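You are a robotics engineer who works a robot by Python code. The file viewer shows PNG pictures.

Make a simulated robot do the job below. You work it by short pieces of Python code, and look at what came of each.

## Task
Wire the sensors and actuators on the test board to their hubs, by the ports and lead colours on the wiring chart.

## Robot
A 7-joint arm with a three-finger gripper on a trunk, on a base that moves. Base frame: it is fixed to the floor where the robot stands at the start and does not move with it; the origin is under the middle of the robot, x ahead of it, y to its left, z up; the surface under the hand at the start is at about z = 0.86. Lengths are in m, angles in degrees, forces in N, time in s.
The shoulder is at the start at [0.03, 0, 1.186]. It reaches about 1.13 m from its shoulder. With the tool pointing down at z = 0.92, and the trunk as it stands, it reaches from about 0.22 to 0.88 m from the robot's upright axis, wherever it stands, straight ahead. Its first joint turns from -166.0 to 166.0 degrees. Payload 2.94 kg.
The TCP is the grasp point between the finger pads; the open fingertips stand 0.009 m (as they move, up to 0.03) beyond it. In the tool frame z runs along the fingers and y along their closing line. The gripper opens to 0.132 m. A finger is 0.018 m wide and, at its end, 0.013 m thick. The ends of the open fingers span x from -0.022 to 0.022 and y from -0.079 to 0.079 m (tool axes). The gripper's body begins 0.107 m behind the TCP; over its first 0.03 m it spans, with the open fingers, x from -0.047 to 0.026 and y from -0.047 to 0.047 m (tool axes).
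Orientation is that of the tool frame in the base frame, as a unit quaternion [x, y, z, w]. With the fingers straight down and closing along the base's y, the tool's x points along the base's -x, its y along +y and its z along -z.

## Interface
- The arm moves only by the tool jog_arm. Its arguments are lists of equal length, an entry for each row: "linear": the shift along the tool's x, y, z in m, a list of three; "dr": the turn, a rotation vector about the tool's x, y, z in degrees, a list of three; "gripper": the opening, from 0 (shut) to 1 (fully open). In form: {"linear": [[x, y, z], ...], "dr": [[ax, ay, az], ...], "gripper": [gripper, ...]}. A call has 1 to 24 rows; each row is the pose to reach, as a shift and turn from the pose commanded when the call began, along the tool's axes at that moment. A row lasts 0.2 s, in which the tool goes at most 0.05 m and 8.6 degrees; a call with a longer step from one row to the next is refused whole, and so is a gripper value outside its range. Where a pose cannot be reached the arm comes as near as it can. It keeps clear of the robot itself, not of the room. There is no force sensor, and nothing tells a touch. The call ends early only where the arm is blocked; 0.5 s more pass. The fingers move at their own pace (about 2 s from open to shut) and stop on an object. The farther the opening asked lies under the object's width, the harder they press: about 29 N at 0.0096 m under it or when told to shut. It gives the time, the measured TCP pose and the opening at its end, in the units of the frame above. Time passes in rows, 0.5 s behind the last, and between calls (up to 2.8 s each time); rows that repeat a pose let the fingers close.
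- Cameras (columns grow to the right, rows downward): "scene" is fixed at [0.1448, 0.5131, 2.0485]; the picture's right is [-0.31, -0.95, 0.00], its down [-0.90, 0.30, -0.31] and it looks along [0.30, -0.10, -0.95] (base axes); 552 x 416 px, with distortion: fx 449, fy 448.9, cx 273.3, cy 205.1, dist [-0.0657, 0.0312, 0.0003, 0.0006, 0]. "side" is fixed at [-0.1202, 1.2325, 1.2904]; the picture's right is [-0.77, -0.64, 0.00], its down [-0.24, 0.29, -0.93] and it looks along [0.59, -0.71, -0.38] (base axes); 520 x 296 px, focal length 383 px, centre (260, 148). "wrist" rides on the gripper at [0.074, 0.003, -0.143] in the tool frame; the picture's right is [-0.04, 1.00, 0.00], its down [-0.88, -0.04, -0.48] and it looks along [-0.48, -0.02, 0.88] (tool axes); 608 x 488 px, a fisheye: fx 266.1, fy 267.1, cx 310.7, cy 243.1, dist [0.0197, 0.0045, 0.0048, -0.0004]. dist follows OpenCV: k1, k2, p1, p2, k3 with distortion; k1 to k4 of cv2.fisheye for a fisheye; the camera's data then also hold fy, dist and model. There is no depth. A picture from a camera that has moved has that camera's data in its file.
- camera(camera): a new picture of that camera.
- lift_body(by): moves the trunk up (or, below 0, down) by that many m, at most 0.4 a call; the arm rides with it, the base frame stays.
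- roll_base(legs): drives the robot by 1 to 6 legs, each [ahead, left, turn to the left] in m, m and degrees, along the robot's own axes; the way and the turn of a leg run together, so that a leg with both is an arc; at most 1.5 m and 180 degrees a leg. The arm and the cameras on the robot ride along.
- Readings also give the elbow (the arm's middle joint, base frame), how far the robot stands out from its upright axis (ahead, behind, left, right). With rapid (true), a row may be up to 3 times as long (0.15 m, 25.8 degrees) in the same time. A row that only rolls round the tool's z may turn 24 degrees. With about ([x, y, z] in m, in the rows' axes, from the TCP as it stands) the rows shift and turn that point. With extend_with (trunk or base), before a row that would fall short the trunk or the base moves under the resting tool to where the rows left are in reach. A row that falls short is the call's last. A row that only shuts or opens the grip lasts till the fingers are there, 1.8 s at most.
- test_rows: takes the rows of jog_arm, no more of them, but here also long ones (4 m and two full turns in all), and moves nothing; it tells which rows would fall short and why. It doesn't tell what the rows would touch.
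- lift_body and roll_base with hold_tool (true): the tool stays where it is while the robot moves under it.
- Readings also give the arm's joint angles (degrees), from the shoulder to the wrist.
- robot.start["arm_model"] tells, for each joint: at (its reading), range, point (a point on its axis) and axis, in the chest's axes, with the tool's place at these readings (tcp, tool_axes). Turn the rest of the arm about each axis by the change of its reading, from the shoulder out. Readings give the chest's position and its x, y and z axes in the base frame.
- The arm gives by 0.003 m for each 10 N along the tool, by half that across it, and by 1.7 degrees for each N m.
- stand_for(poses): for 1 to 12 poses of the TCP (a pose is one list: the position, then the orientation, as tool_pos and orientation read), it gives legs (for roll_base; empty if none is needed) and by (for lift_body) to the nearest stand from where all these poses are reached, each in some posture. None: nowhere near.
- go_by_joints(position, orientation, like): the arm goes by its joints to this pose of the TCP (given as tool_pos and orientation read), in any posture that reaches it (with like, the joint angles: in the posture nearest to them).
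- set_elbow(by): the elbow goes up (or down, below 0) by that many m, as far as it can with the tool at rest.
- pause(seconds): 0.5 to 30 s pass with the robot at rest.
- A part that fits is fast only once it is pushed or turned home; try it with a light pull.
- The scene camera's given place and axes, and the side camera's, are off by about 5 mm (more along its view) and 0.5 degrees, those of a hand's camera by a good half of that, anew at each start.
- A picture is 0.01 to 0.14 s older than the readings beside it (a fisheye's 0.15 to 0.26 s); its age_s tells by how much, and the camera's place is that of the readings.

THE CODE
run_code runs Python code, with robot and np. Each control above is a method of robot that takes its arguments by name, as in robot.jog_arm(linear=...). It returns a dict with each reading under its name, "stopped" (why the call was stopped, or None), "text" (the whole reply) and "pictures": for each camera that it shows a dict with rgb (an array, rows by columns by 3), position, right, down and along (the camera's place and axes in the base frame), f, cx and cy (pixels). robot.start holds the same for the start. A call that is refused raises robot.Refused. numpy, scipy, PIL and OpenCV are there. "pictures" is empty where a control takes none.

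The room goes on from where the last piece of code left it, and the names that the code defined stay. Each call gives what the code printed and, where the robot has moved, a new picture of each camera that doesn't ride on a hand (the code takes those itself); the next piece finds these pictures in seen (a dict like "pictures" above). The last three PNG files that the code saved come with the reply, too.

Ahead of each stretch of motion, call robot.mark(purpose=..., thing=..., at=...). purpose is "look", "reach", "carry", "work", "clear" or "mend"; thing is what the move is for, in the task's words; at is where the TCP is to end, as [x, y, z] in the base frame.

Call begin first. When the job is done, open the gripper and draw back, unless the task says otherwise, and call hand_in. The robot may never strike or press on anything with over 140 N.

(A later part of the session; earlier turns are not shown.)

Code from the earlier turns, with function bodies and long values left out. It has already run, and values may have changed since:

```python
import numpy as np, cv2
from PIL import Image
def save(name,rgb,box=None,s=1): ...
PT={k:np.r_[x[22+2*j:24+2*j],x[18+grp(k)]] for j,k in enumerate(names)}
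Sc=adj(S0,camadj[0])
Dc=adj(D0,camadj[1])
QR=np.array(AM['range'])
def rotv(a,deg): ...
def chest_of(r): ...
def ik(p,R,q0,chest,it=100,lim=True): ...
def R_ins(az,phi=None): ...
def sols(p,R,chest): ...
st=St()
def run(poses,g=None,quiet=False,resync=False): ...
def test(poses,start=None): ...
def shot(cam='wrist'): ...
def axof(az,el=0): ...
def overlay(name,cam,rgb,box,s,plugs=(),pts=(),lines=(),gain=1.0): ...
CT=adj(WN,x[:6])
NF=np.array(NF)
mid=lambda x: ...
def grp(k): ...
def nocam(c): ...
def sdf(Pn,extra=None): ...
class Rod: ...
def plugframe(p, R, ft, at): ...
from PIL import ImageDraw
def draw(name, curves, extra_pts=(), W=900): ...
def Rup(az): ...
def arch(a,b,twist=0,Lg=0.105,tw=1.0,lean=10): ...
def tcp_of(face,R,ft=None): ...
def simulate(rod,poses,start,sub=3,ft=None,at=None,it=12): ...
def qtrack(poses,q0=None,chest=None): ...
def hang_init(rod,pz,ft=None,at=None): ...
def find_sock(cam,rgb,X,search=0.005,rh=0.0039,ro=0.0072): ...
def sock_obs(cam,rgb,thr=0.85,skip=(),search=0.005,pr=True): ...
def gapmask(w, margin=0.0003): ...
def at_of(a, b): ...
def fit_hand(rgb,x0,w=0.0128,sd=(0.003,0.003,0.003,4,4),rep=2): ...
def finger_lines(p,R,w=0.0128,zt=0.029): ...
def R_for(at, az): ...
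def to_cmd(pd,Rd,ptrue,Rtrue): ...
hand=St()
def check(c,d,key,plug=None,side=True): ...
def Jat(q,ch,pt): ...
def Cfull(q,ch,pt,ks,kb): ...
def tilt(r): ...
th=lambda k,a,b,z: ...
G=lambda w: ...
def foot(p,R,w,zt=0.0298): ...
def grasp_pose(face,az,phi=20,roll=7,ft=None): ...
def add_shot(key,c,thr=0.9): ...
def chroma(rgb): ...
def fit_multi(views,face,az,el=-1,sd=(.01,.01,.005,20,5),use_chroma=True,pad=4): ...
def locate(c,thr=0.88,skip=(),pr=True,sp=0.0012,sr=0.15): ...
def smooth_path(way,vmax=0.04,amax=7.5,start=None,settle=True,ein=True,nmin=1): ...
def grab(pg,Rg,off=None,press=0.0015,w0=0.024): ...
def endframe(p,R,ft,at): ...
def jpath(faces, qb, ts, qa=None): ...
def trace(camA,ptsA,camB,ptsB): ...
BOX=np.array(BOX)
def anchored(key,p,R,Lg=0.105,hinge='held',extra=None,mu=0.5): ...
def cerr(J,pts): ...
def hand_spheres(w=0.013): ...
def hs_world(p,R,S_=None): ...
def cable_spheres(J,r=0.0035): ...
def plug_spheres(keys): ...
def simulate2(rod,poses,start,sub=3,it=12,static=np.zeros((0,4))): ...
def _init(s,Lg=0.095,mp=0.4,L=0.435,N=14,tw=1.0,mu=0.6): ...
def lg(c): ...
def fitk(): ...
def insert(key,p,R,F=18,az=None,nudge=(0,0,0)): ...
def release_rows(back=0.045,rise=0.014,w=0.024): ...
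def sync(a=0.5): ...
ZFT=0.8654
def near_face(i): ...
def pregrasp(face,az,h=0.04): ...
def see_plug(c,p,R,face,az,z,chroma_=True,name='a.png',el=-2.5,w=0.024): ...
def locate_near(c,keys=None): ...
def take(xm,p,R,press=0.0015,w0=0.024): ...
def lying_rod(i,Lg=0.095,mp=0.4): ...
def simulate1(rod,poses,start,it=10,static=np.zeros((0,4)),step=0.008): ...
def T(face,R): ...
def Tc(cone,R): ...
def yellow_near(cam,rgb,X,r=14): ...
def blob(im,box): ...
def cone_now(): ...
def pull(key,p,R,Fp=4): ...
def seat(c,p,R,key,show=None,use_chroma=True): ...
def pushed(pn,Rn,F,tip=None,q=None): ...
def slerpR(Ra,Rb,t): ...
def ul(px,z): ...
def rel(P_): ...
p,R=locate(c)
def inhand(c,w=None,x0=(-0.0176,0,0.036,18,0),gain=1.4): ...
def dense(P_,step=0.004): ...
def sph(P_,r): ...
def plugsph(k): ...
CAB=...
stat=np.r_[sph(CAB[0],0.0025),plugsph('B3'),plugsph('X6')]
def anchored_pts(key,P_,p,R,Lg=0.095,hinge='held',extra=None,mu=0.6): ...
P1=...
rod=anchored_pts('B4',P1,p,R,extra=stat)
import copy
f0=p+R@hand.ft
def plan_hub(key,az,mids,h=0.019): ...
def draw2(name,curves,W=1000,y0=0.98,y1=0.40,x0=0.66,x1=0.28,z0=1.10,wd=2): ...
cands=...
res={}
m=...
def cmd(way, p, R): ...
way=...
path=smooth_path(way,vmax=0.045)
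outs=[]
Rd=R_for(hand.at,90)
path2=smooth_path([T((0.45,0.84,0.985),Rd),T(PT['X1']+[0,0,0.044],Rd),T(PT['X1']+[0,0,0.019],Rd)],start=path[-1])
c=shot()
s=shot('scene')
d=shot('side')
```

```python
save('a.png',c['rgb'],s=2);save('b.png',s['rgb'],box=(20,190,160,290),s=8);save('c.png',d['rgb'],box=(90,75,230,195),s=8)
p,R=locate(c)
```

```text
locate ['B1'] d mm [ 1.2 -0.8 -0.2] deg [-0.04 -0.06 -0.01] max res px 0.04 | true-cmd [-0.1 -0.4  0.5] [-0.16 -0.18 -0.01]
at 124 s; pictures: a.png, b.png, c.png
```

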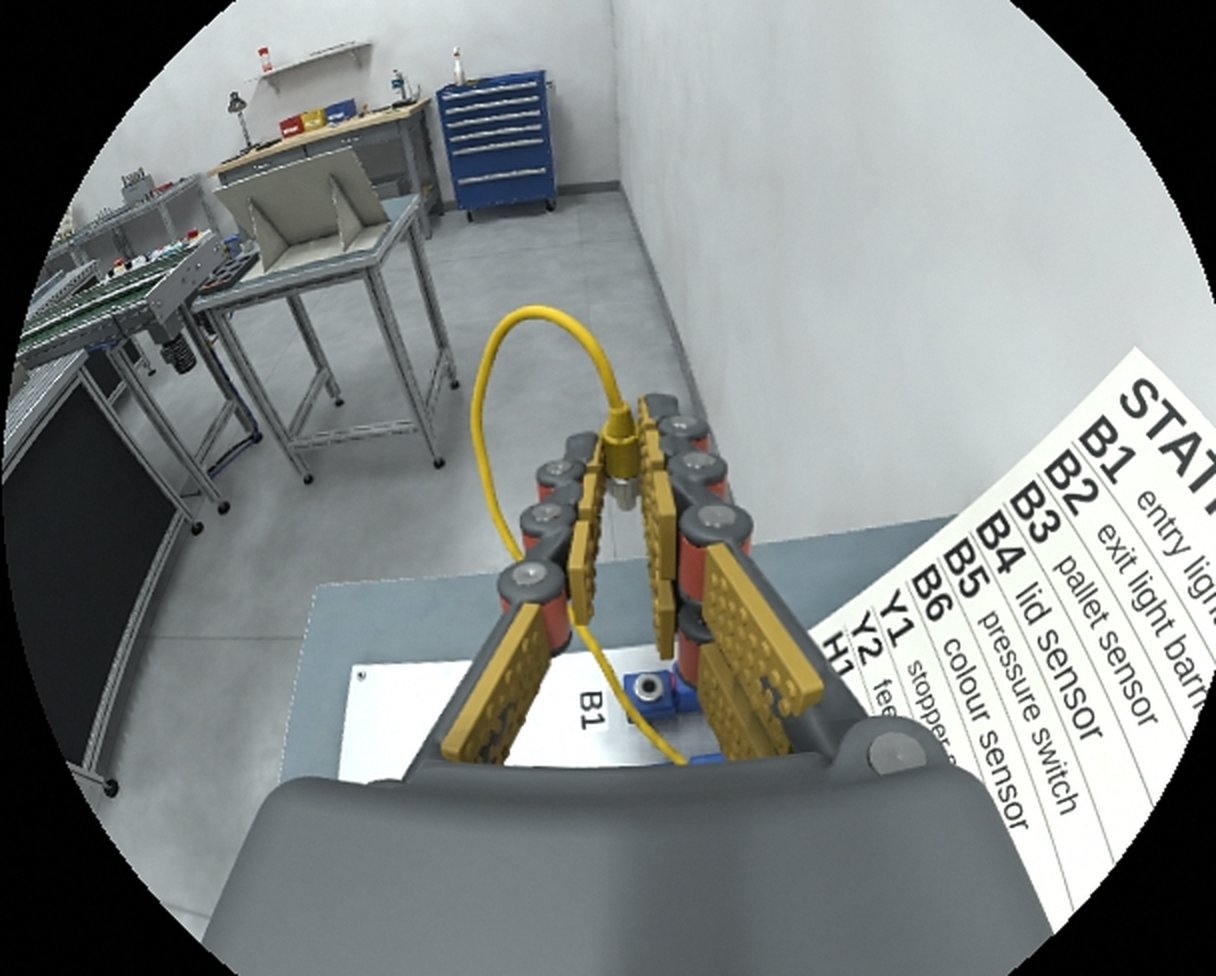

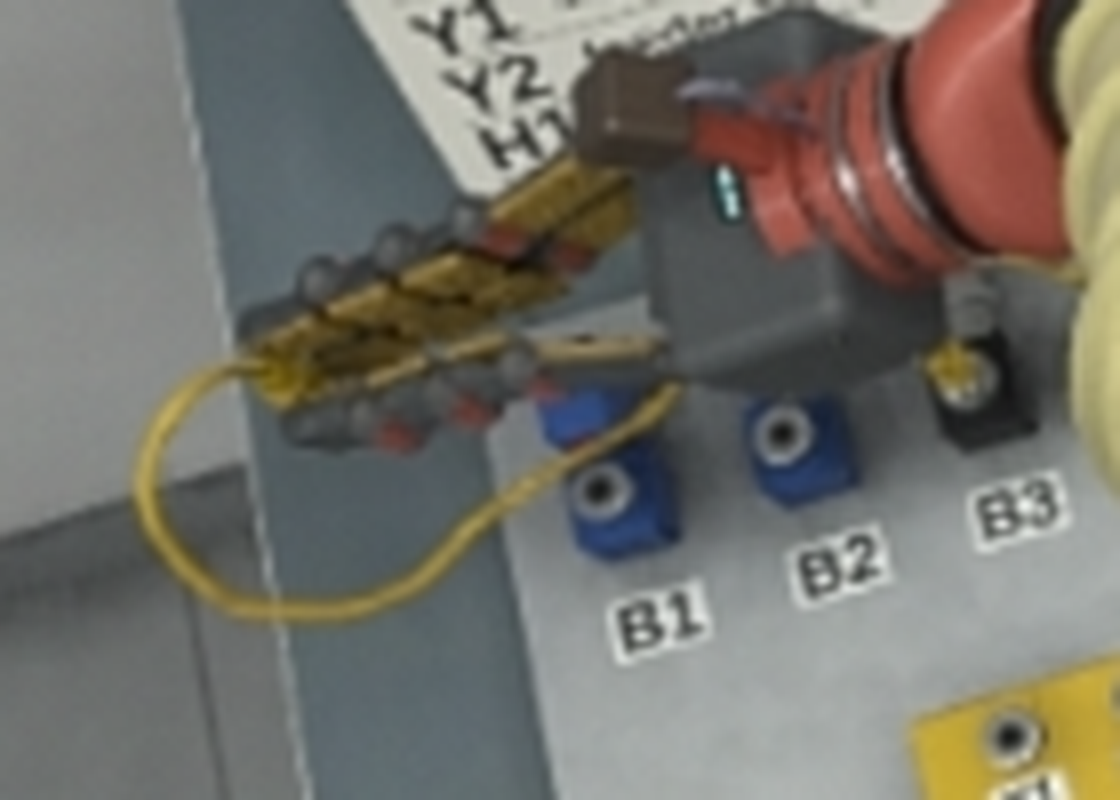

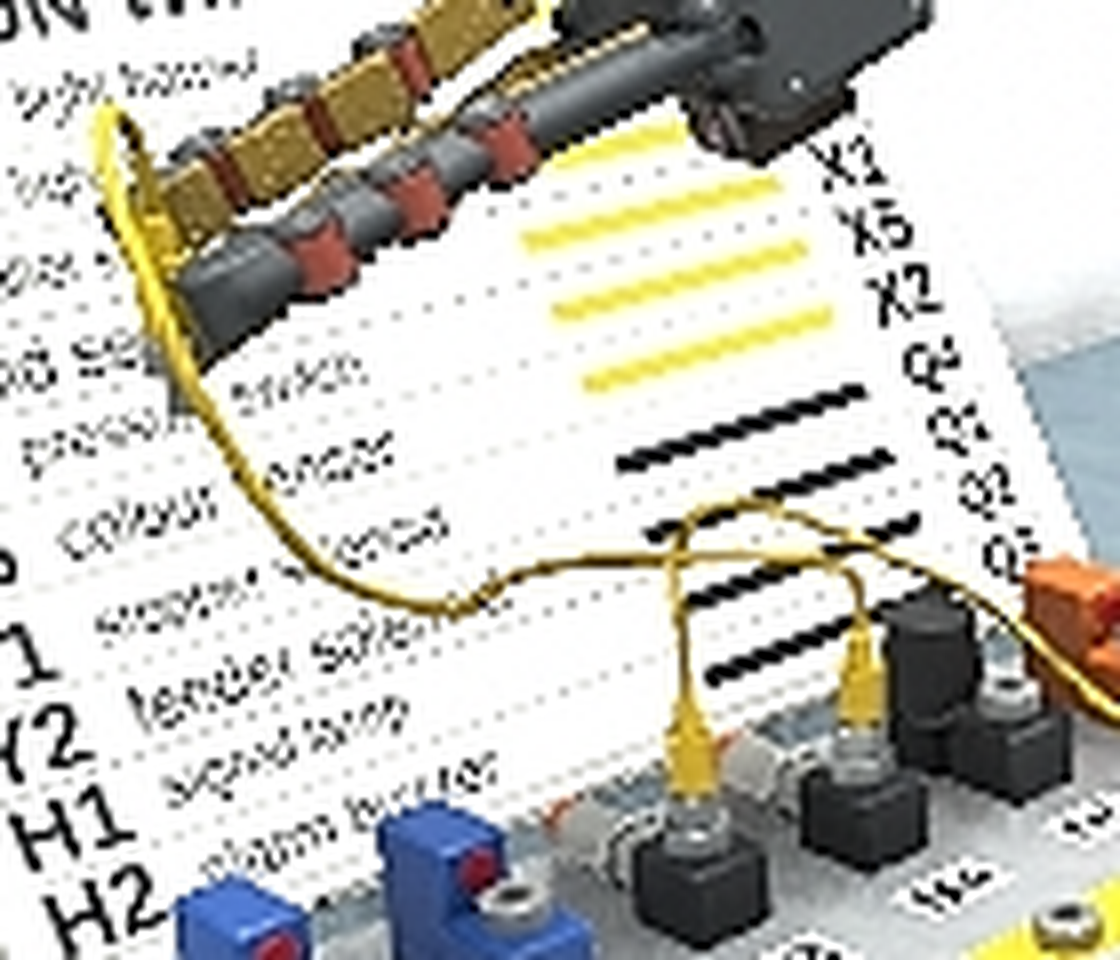

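```python
def anchored_pts(key,P_,p,R,Lg=0.095,hinge=None,extra=None,mu=0.6,tw=1.0):
    A=PT[key]+[0,0,.0375];B,F=endframe(p,R,hand.ft,hand.at)
    P_=np.r_[[A],P_,[B,B+F[:,0]*.05]];d_=P_[3]-A
    rod=Rod(Lg=Lg,tw=tw)
    if hinge=='held':rod.K[-1]*=1e-3
    elif hinge=='fixed':rod.K[0]*=1e-3
    rod.init(A,Rup(np.degrees(np.arctan2(d_[1],d_[0]))),P_);rod.rad[-3:]=-1;rod.w[-3:]=0;rod.mu=mu;rod.extra=extra
    Fy=rod.R[-1][:,1];a=np.degrees(np.arctan2(Fy@F[:,2],Fy@F[:,1]));rod.roll=rotv([1.,0,0],a);rod.tgt=(B,F@rod.roll)
    for k in range(12):rod.solve(3)
    return rod
pk=(way[0][0]-[0.003,0.003,0.03],way[0][1]);rods={}
for Lg in(0.06,0.075,0.09):
  for tw in (1.0,):
    rd=anchored_pts('B4',P1,*pk,Lg=Lg,extra=stat,tw=tw);simulate2(rd,path,pk,static=stat);rods[Lg,tw]=rd
L_=[dense(rd.J[:-1]) for rd in rods.values()]
overlay('a.png',Sc,s['rgb'],(20,170,220,310),6,lines=L_);overlay('b.png',Dc,d['rgb'],(80,65,240,205),7,lines=L_)
print(rd.K[[0,1,-1]])
```

```text
[[0.0469 0.0469 0.0469]
 [0.0235 0.0235 0.0235]
 [0.0469 0.0469 0.0469]]
at 124 s; pictures: a.png, b.png
```

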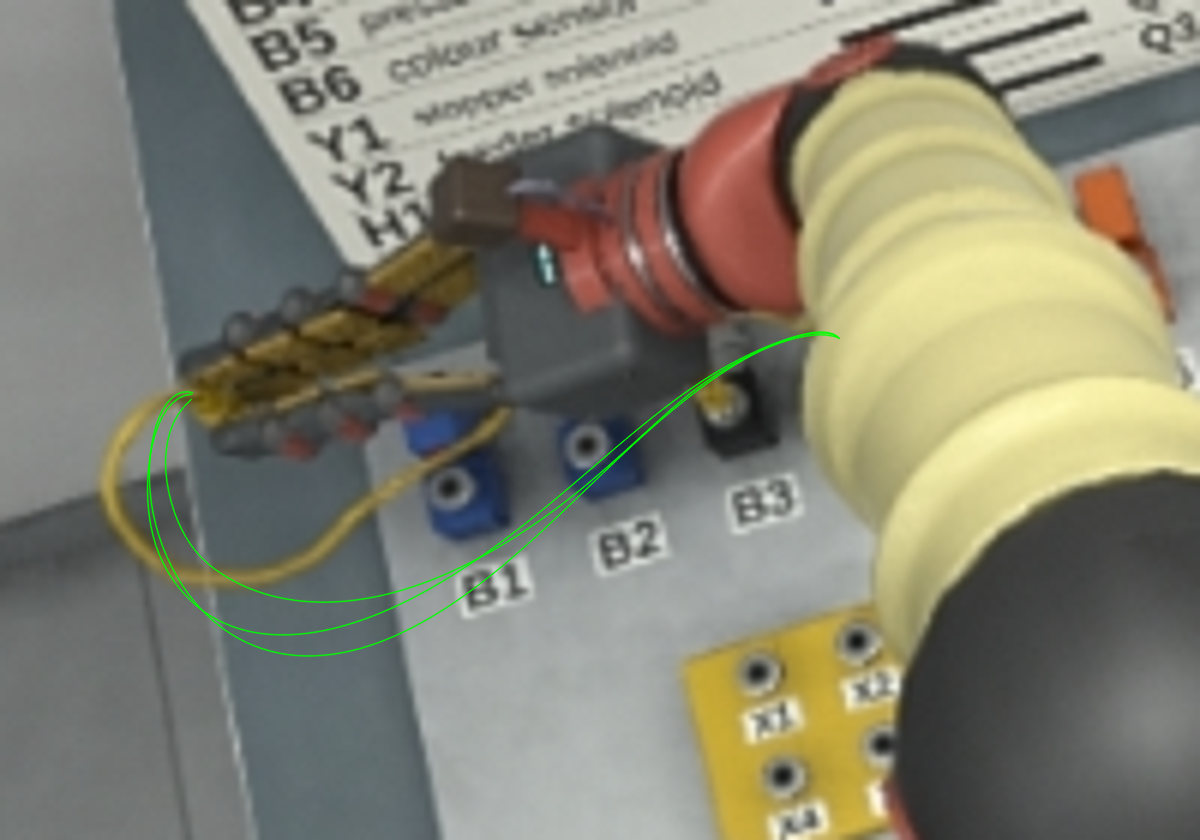

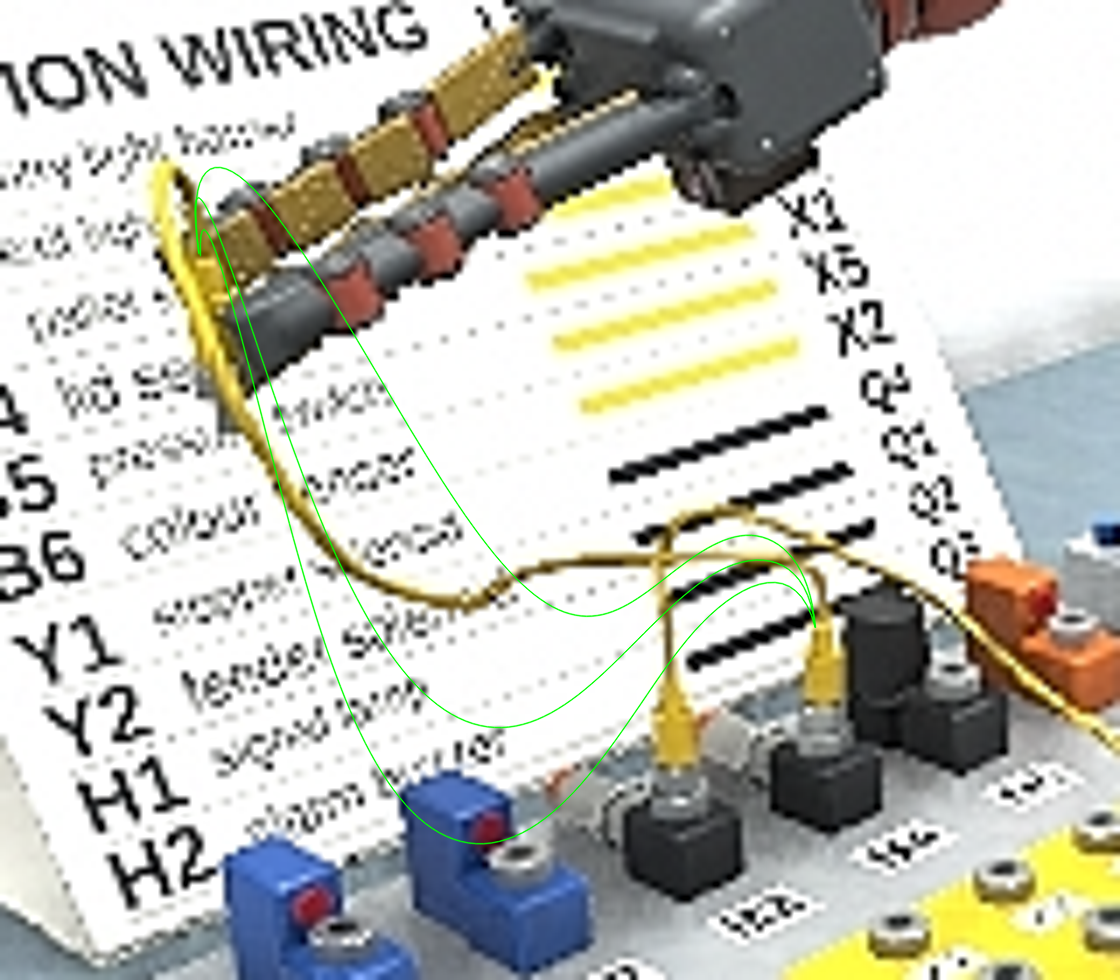

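```python
rods={}
for Lg,k0 in((0.09,0.15),(0.10,0.15),(0.11,0.15),(0.10,0.01)):
    rd=anchored_pts('B4',P1,*pk,Lg=Lg,extra=stat,tw=0.5);rd.K[0]*=k0;simulate2(rd,path,pk,static=stat);rods[Lg,k0]=rd
L_=[dense(rd.J[:-1]) for rd in rods.values()]
overlay('a.png',Sc,s['rgb'],(20,170,220,310),6,lines=L_);overlay('b.png',Dc,d['rgb'],(80,65,240,205),7,lines=L_)
outs=[simulate2(copy.deepcopy(rd),path2,path[-1],static=stat)[-1] for rd in rods.values()]
draw2('c.png',[CAB[0]]+outs)
```

```text
at 124 s; pictures: a.png, b.png, c.png
```

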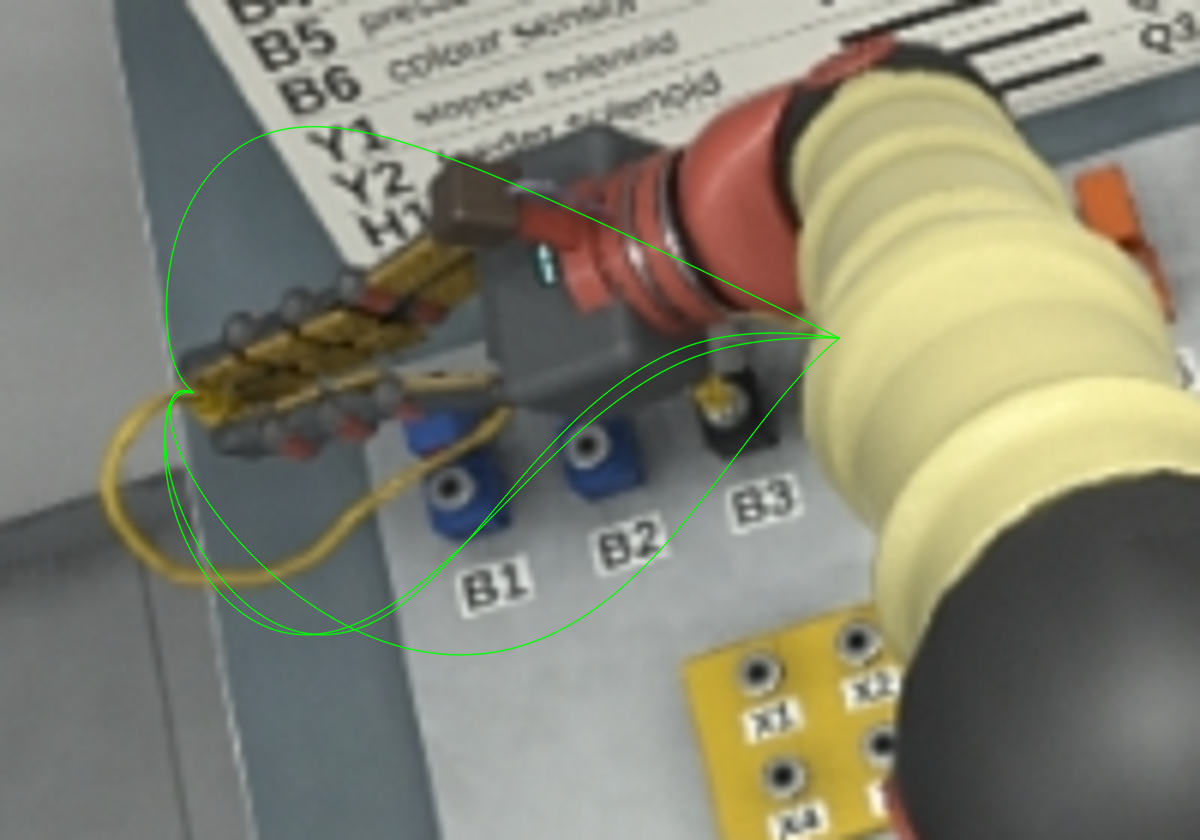

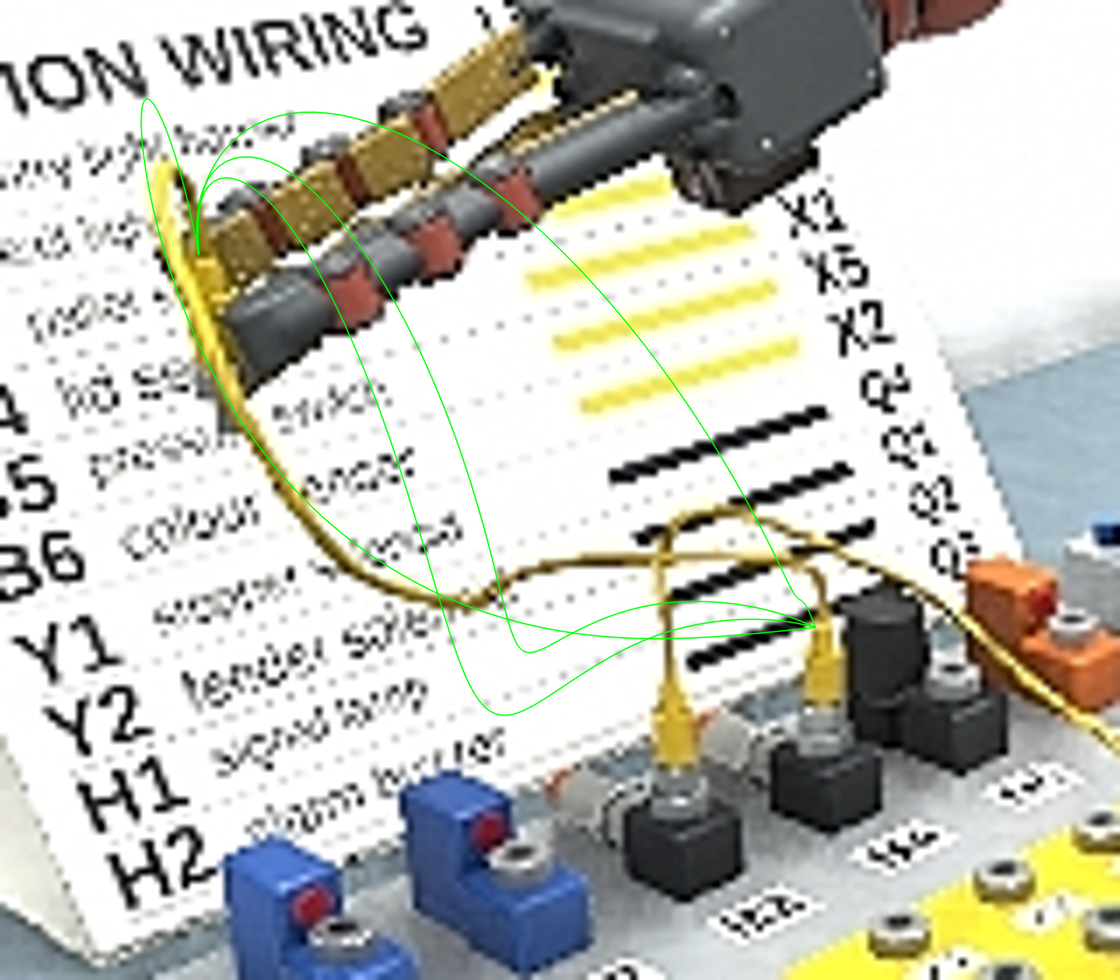

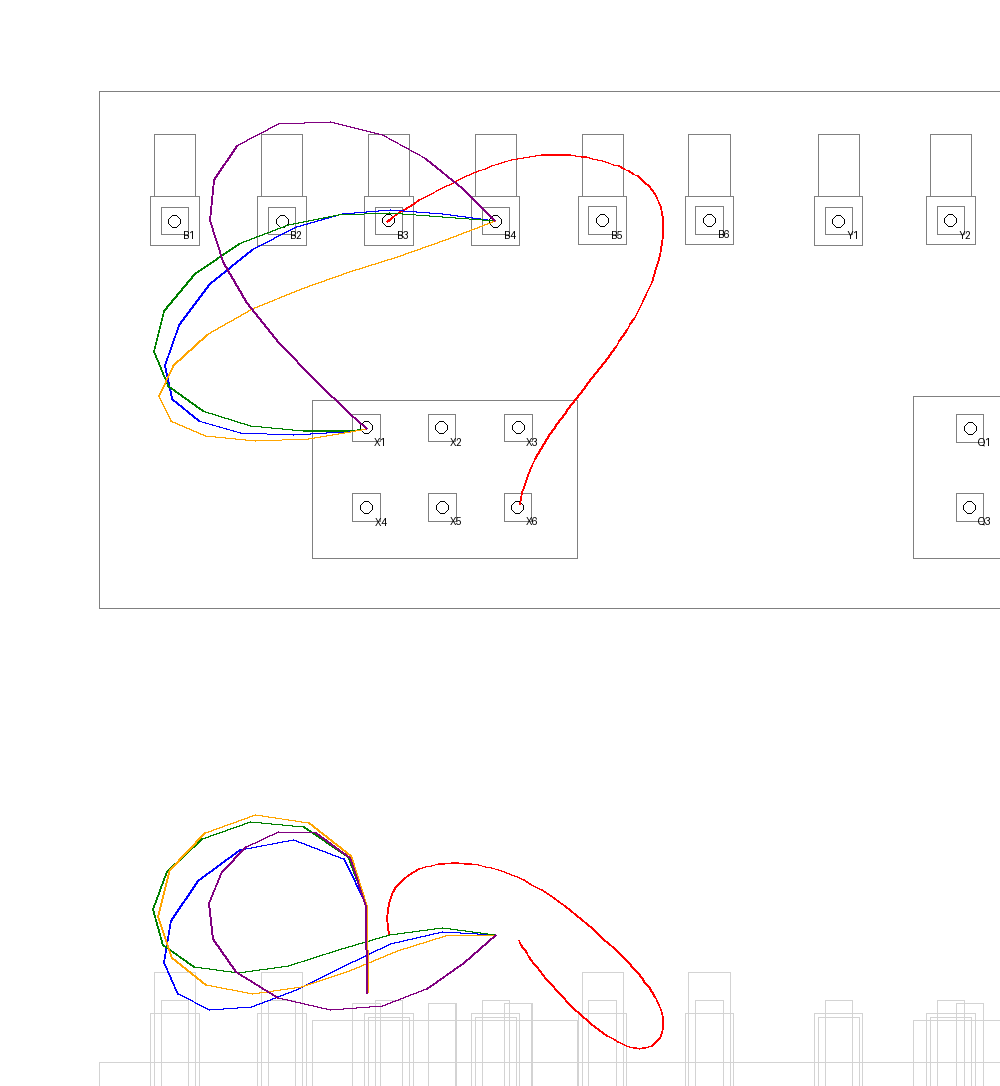

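```python
x=inhand(c);print(hand.ft)
Rd=R_for(hand.at,90)
path2=smooth_path(cmd([T((0.44,0.84,0.995),Rd),T(PT['X1']+[0,0.003,0.046],Rd),T(PT['X1']+[0,0,0.0205],Rd)],p,R),vmax=0.033)
r=run(path2,g=0);sync()
c=shot();d=shot('side');s=shot('scene');x=inhand(c,x0=x);hand.ft=x[:3];hand.at=at_of(*x[3:]);p,R=check(c,d,'X1');save('c.png',c['rgb'],s=2)
```

```text
in hand [-0.0165  0.0001  0.0365 19.1903 -0.2178] 16.8
[-0.0164  0.0002  0.0363]
t 125.9 p [0.4124 0.7382 0.9455] err mm [ 0.4 -0.9  0.1] deg [0.03 0.07 0.36] w 0.0131 q [0.2, 39.4, 27.9, 99.7, 85.2, 71.6, 15.0] chest z 1.208
in hand [-0.0166 -0.0001  0.0368 19.0608 -0.3925] 19.5
  locate ['B1', 'B5'] d mm [ 1.3 -0.7 -1. ] deg [-0.01  0.02 -0.13] max res px 0.07 | true-cmd [ 0.8 -1.8 -1.6] [0.02 0.01 0.05]
tip-socket mm [ 0.3 -1.4  5.1] axis [1.1 0.1]
at 126 s; pictures: scene, side, a.png, b.png, c.png
```

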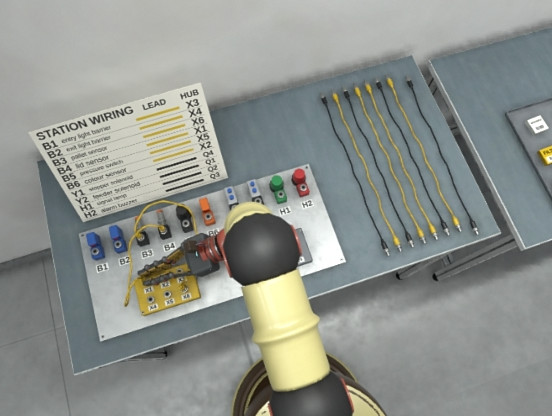

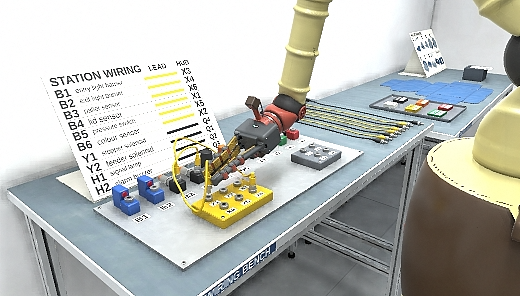

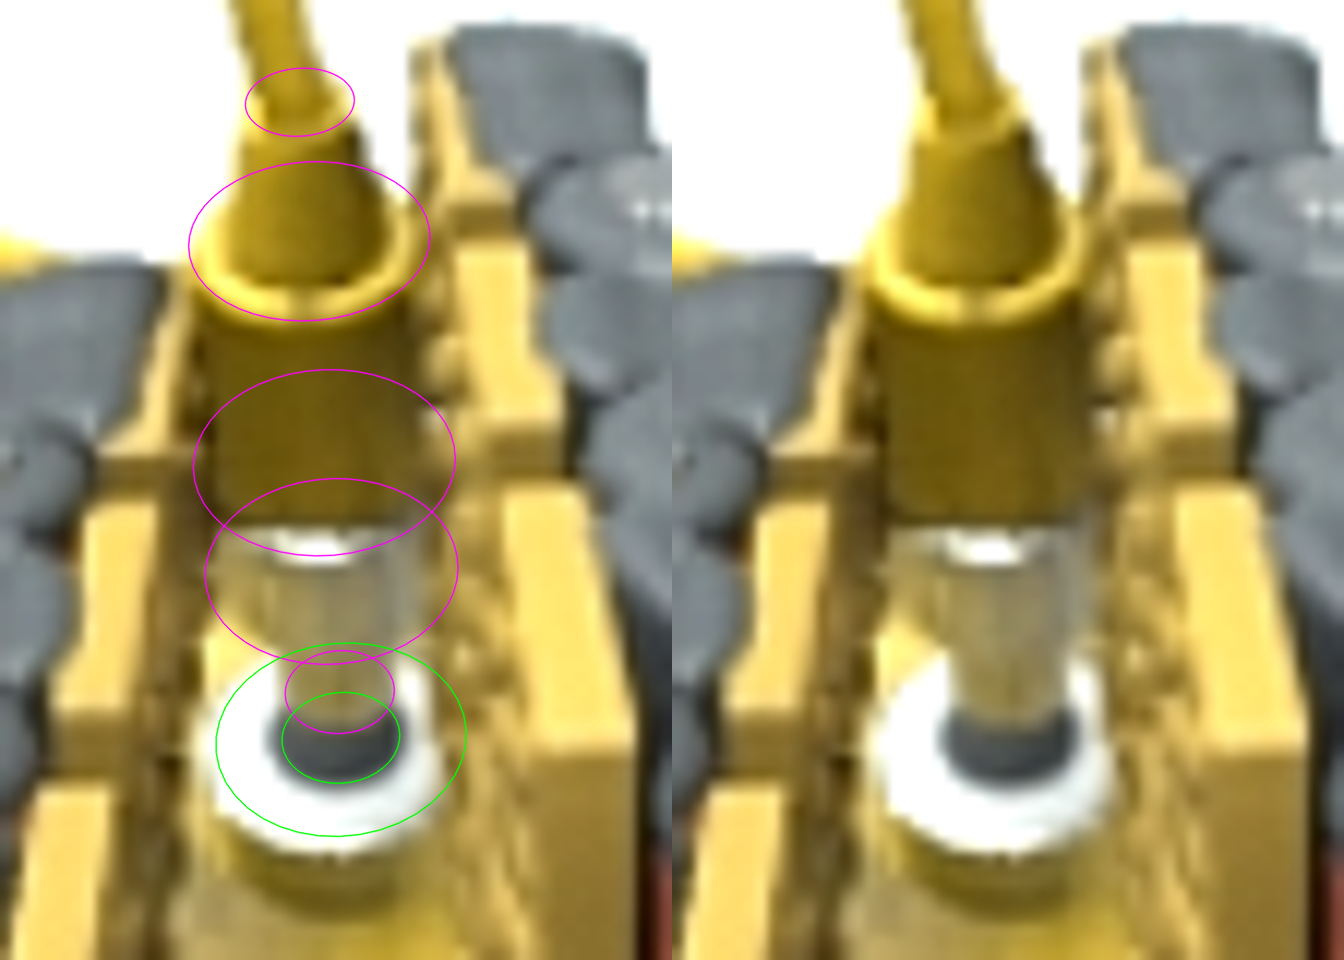

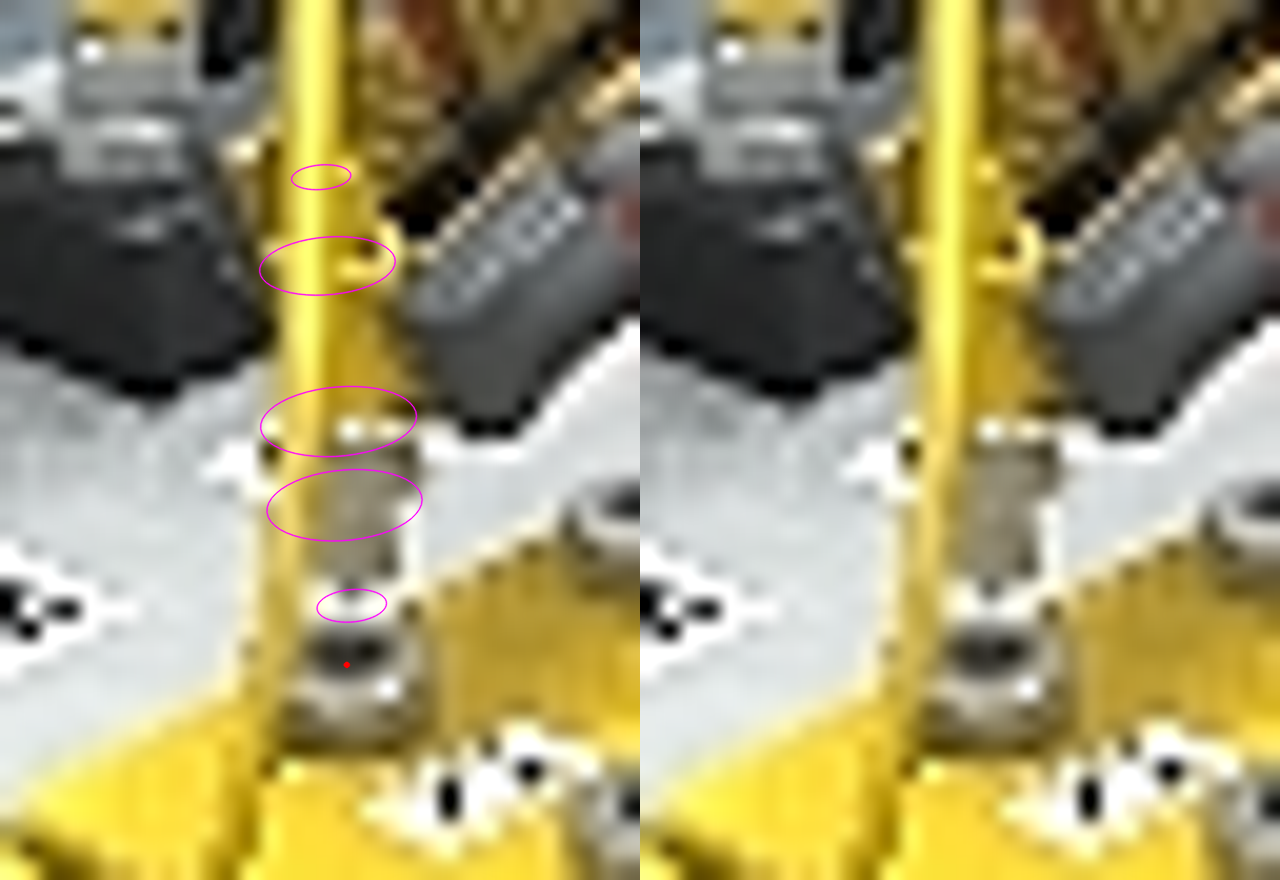

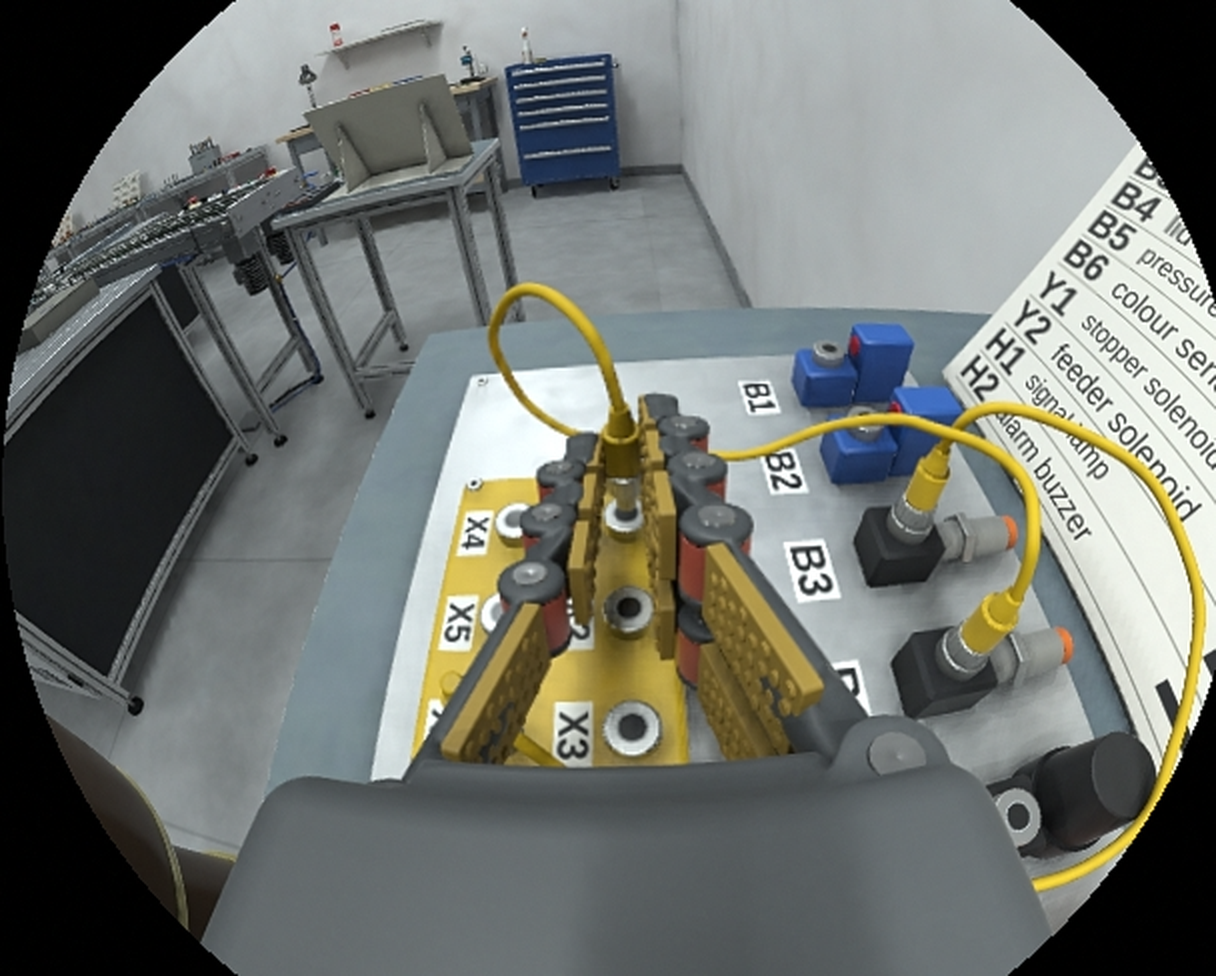

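```python
p,R=locate(c,thr=0.75);hand.at=at_of(19.1,-0.8);hand.ft=np.array([-0.0165,0.0,0.0366])
print(np.round((p+R@(hand.ft-0.013*hand.at)-PT['X1'])*1e3,1))
r=insert('X1',p,R,F=13,az=90)
c=shot();d=shot('side');p,R=check(c,d,'X1')
```

```text
locate ['B1', 'B5', 'X3'] d mm [ 1.3 -1.  -1.3] deg [ 0.06 -0.03 -0.06] max res px 0.15 | true-cmd [ 0.8 -2.  -1.8] [ 0.09 -0.03  0.13]
[ 0.4 -1.8  5.1]
t 128.1 p [0.4125 0.7402 0.9255] err mm [1.9 0.3 4.7] deg [ 1.11 -0.21  0.13] w 0.0129 q [-0.1, 41.6, 28.7, 98.0, 86.3, 71.3, 13.0] chest z 1.2071
tilt change [-2.  -0.8]
  locate ['B1', 'B2', 'B5'] d mm [ 1.1 -1.1 -0.6] deg [-0.06  0.01 -0.05] max res px 0.07 | true-cmd [ 1.8 -1.5  3.9] [ 0.96 -0.24  0.04]
tip-socket mm [  0.4  -0.  -13.8] axis [0.1 0. ]
at 128 s; pictures: scene, side, a.png, b.png
```

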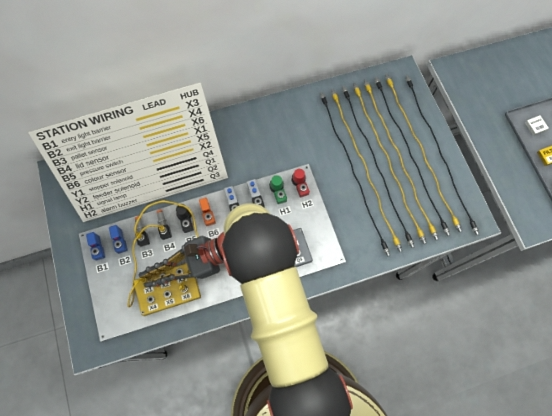

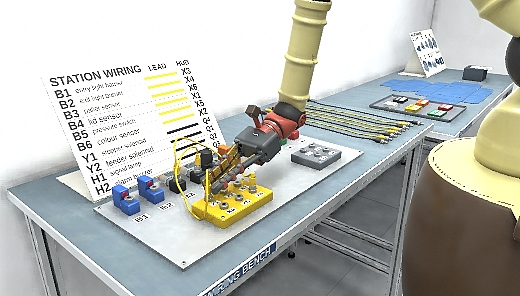

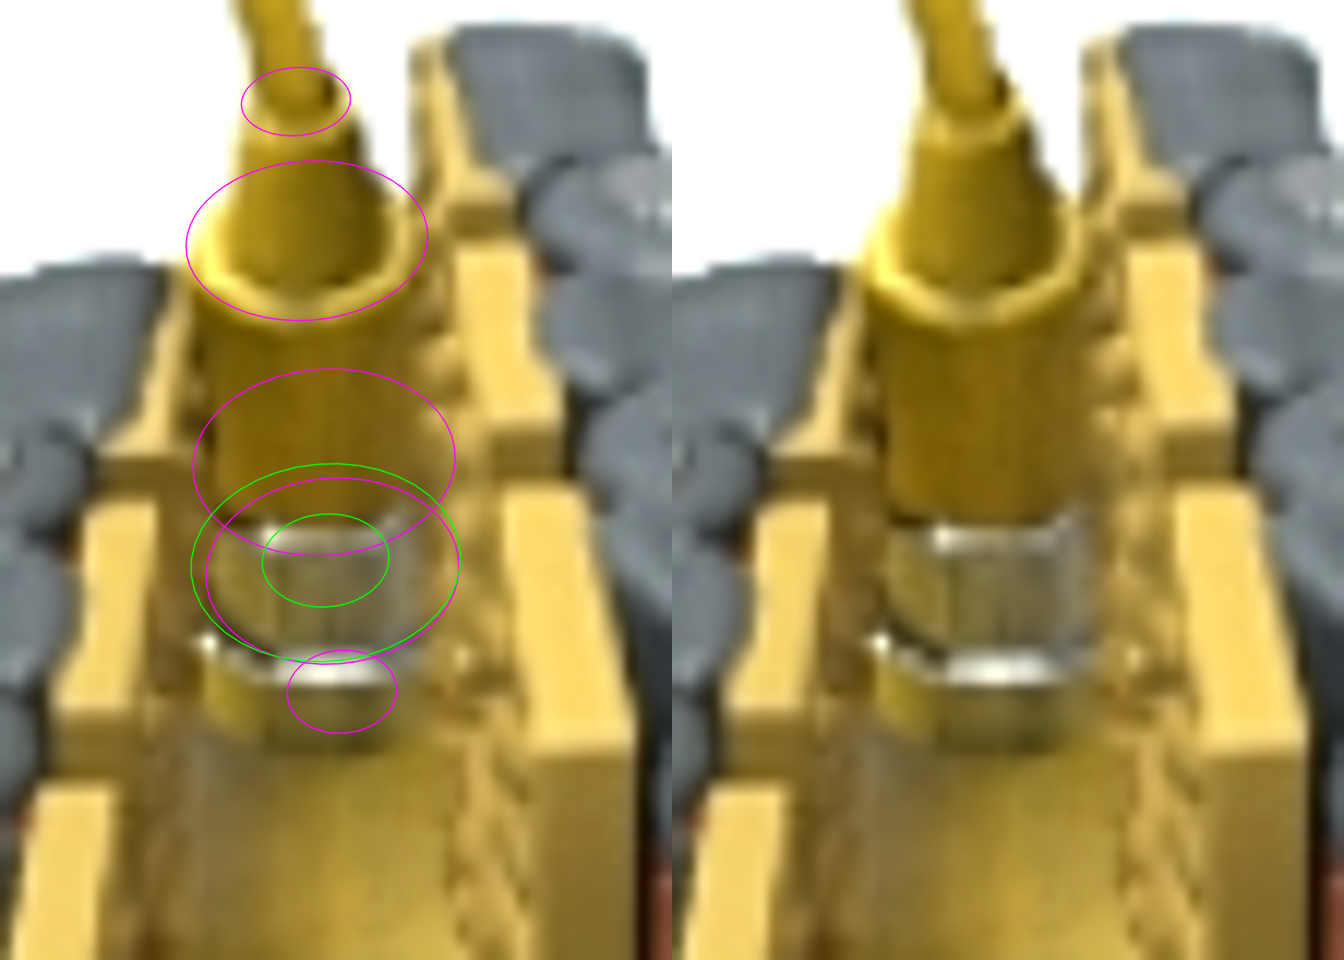

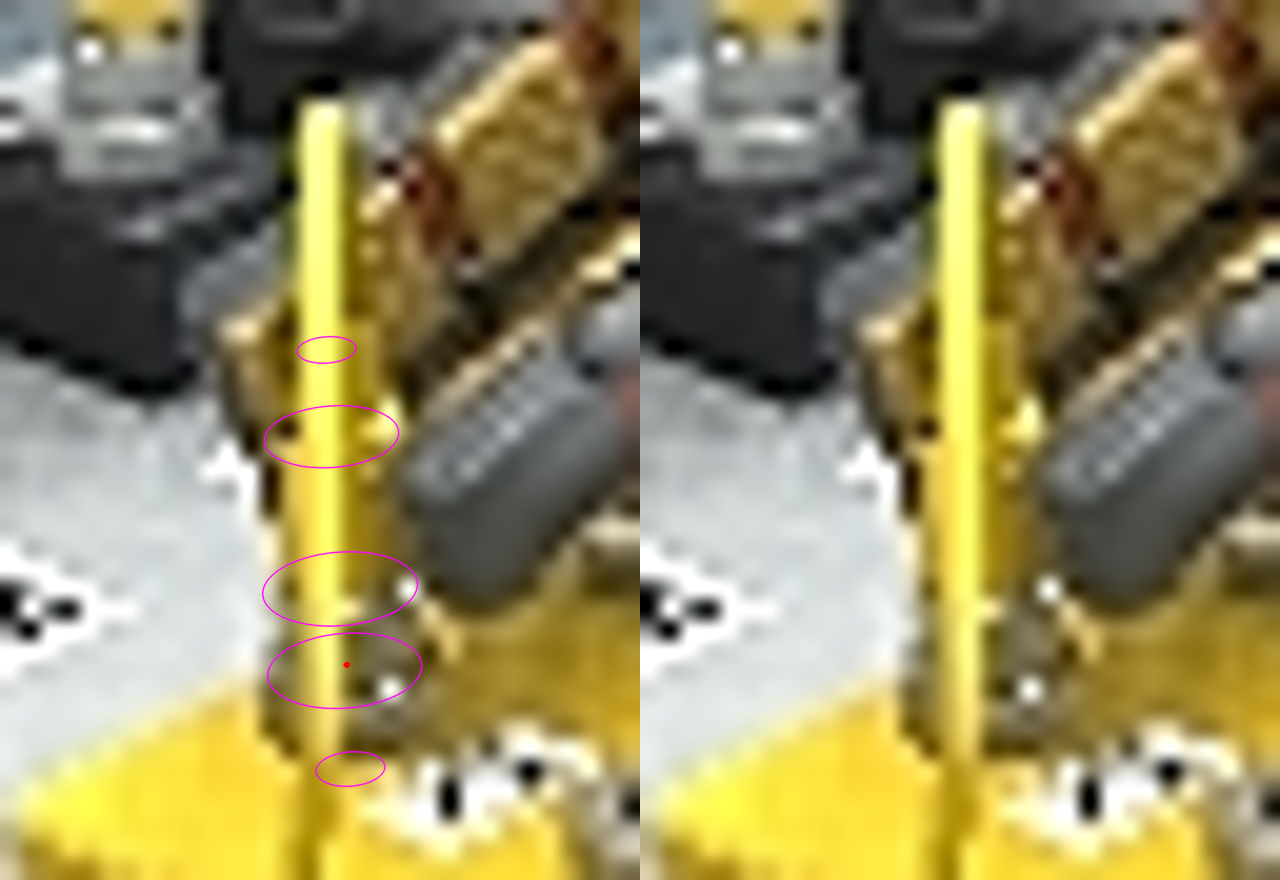

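```python
cA=c
r=pull('X1',p,R,Fp=4)
c=shot();p,R=check(c,None,'X1',side=False)
def strip(cs,name='a.png',gain=1.5,box=(293,225,333,265),s=14): Image.fromarray(np.hstack([overlay(None,CT,x['rgb'],box,s,gain=gain) for x in cs])).save(name)
strip([cA,c])
```

```text
t 129.1 p [0.4124 0.7404 0.9257] err mm [ 1.  -0.2 -2.9] deg [-0.55 -0.09  0.18] w 0.0129 q [-0.1, 40.9, 28.9, 98.6, 86.3, 71.0, 12.5] chest z 1.2079
tilt change [0.6 0.1]
  locate ['B1', 'B2', 'B5'] d mm [ 1.1 -1.7 -2.4] deg [-0.03  0.05 -0.11] max res px 0.04 | true-cmd [ 0.8 -1.8 -4.3] [-0.58 -0.09  0.05]
tip-socket mm [  0.3   0.1 -14.5] axis [-0.1  0.4]
at 129 s; pictures: scene, side, a.png
```

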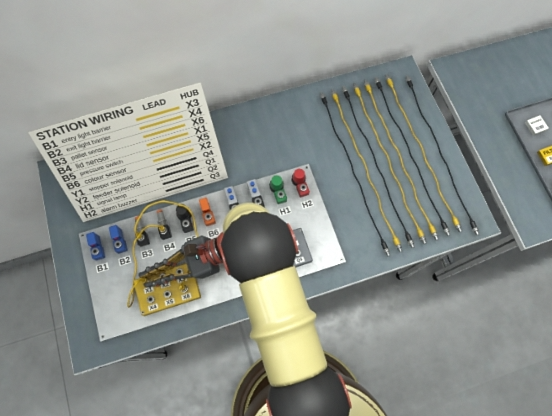

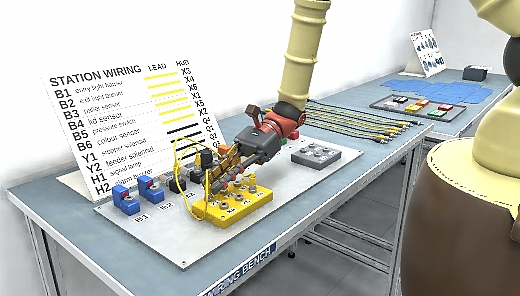

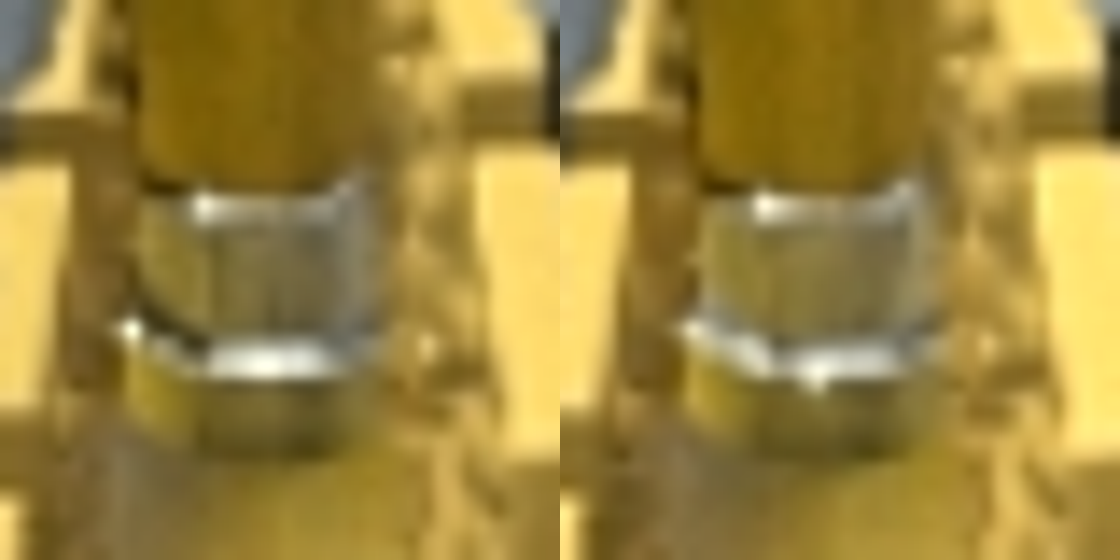

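```python
print(QR.T);print(np.round(NF[2:],3));print({k:np.round(v,4) for k,v in PT.items() if k[:2]=='pf'})
def far_face(i): return np.r_[(PT['pf%d'%i]-0.015*axof(NF[i,1,2]))[:2],ZFT],NF[i,1,2]
ch0=chest_of(st.r)
def chest_at(x,y): return (np.array([x+0.006,y+0.003,1.205]),ch0[1])
def showsol(nm,p_,R_,ch):
    print(nm,[np.round(q).astype(int).tolist() for q in sols(p_,R_,ch)])
def sols(p,R,chest):
    out=[];a=np.degrees(np.arctan2(p[1]-0.3*R[1,2]-chest[0][1],p[0]-0.3*R[0,2]-chest[0][0]))
    for j5,j6,j7 in [(0,50,140),(0,50,-140),(120,50,0),(-120,50,0),(0,50,0)]:
        q,e=ik(p,R,[-a,25,15,100,j5,j6,j7],chest)
        if e<1e-3 and not any(np.abs(q-o)[4:].max()<40 for o in out): out.append(q)
    return out
ch=chest_at(-0.08,0.28)
for i in (2,3,6,8,9):
    showsol('far%d'%i,*grasp_pose(*far_face(i)),ch)
for i in (2,9): showsol('near%d'%i,*grasp_pose(*near_face(i)),ch)
for k,az in[('B1',-12),('B2',-15),('X3',90),('X4',-10),('X4',50),('X2',0),('X5',0),('B5',42),('B5',8),('B6',42),('B6',-5),('Y1',-15),('Y2',-25),('Y2',50),('H1',42),('H2',42),('Q1',90),('Q3',90)]:
    showsol(k+' %d'%az,*T(PT[k],R_for(hand.at,az)),ch)
```

```text
[[-164.  -84.  -26.    2. -164. -115. -172.]
 [ 164.  118.   95.  147.  164.  115.  172.]]
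[[[ 0.302  0.136  2.02 ]
  [ 0.3    0.137  1.519]]

 [[ 0.302  0.1    1.771]
  [ 0.302  0.1    3.246]]

 [[ 0.301  0.066 -0.366]
  [ 0.301  0.066  0.834]]

 [[ 0.303  0.031 -1.559]
  [ 0.302  0.032 -1.294]]

 [[ 0.302 -0.005 -2.434]
  [ 0.303 -0.004 -0.684]]

 [[ 0.301 -0.041 -1.714]
  [ 0.301 -0.041 -1.558]]

 [[ 0.303 -0.076 -0.43 ]
  [ 0.303 -0.076 -1.2  ]]

 [[ 0.28  -0.118 -4.196]
  [ 0.278 -0.119 -3.671]]]
{'pf0': array([0.7894, 0.2213, 0.8646]), 'pf1': array([0.7728, 0.1816, 0.8646]), 'pf2': array([0.792 , 0.1376, 0.8646]), 'pf3': array([0.792 , 0.1013, 0.8646]), 'pf4': array([0.7917, 0.0658, 0.8646]), 'pf5': array([0.7919, 0.0289, 0.8646]), 'pf6': array([ 0.7919, -0.0072,  0.8646]), 'pf7': array([ 0.7919, -0.0432,  0.8646]), 'pf8': array([ 0.7918, -0.0792,  0.8646]), 'pf9': array([ 0.7685, -0.1366,  0.8646])}
far2 []
far3 []
far6 []
far8 []
far9 []
near2 [[13, 44, -9, 129, 160, -36, 4]]
near9 [[40, 36, 19, 95, -24, 45, 165]]
B1 -12 [[-65, 56, 36, 45, 95, -68, 134], [-65, 61, 22, 56, -87, 67, -43]]
B2 -15 [[-63, 46, 47, 46, 94, -68, 138], [-63, 54, 27, 63, -88, 68, -37]]
X3 90 [[-14, 27, 53, 86, 99, 68, 16], [-14, 12, 81, 63, -85, -67, -154]]
X4 -10 [[-76, 26, 65, 61, 95, -71, 151], [-76, 39, 40, 81, -87, 71, -21]]
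X4 50 []
X2 0 [[-68, 10, 85, 59, 79, -63, 154], [-68, 24, 58, 81, -106, 66, -16]]
X5 0 [[-73, 8, 85, 62, 83, -66, 155], [-73, 24, 57, 85, -101, 68, -14]]
B5 42 [[-23, -4, 95, 66, 157, 50, 10], [-23, 2, 86, 73, -22, -54, -172]]
B5 8 [[-46, -1, 95, 61, 47, -52, 162], [-46, -1, 95, 60, -133, 52, -19]]
B6 42 [[-15, -6, 95, 71, 148, 53, 12], [-15, 5, 80, 81, -30, -59, -172]]
B6 -5 [[-46, 1, 92, 63, 61, -57, 159], [-46, 9, 79, 74, -122, 60, -16]]
Y1 -15 [[-43, -1, 93, 65, 67, -60, 159], [-43, 11, 74, 79, -116, 63, -14]]
Y2 -25 [[-39, -1, 93, 64, 74, -63, 157], [-39, 15, 68, 84, -111, 66, -12]]
Y2 50 [[10, 11, 73, 83, 115, 65, 14], [10, -2, 93, 68, -68, -62, -158]]
H1 42 [[16, 7, 77, 83, 117, 65, 13], [16, -5, 95, 70, -66, -61, -160]]
H2 42 [[25, 15, 67, 86, 109, 67, 12], [25, -3, 95, 66, -76, -64, -156]]
Q1 90 [[18, 35, 39, 94, 69, 75, 13], [18, 18, 70, 71, -113, -78, -159]]
Q3 90 [[20, 32, 43, 98, 68, 74, 8], [20, 12, 75, 75, -114, -78, -162]]
at 129 s; pictures: none, as the robot has not moved
```

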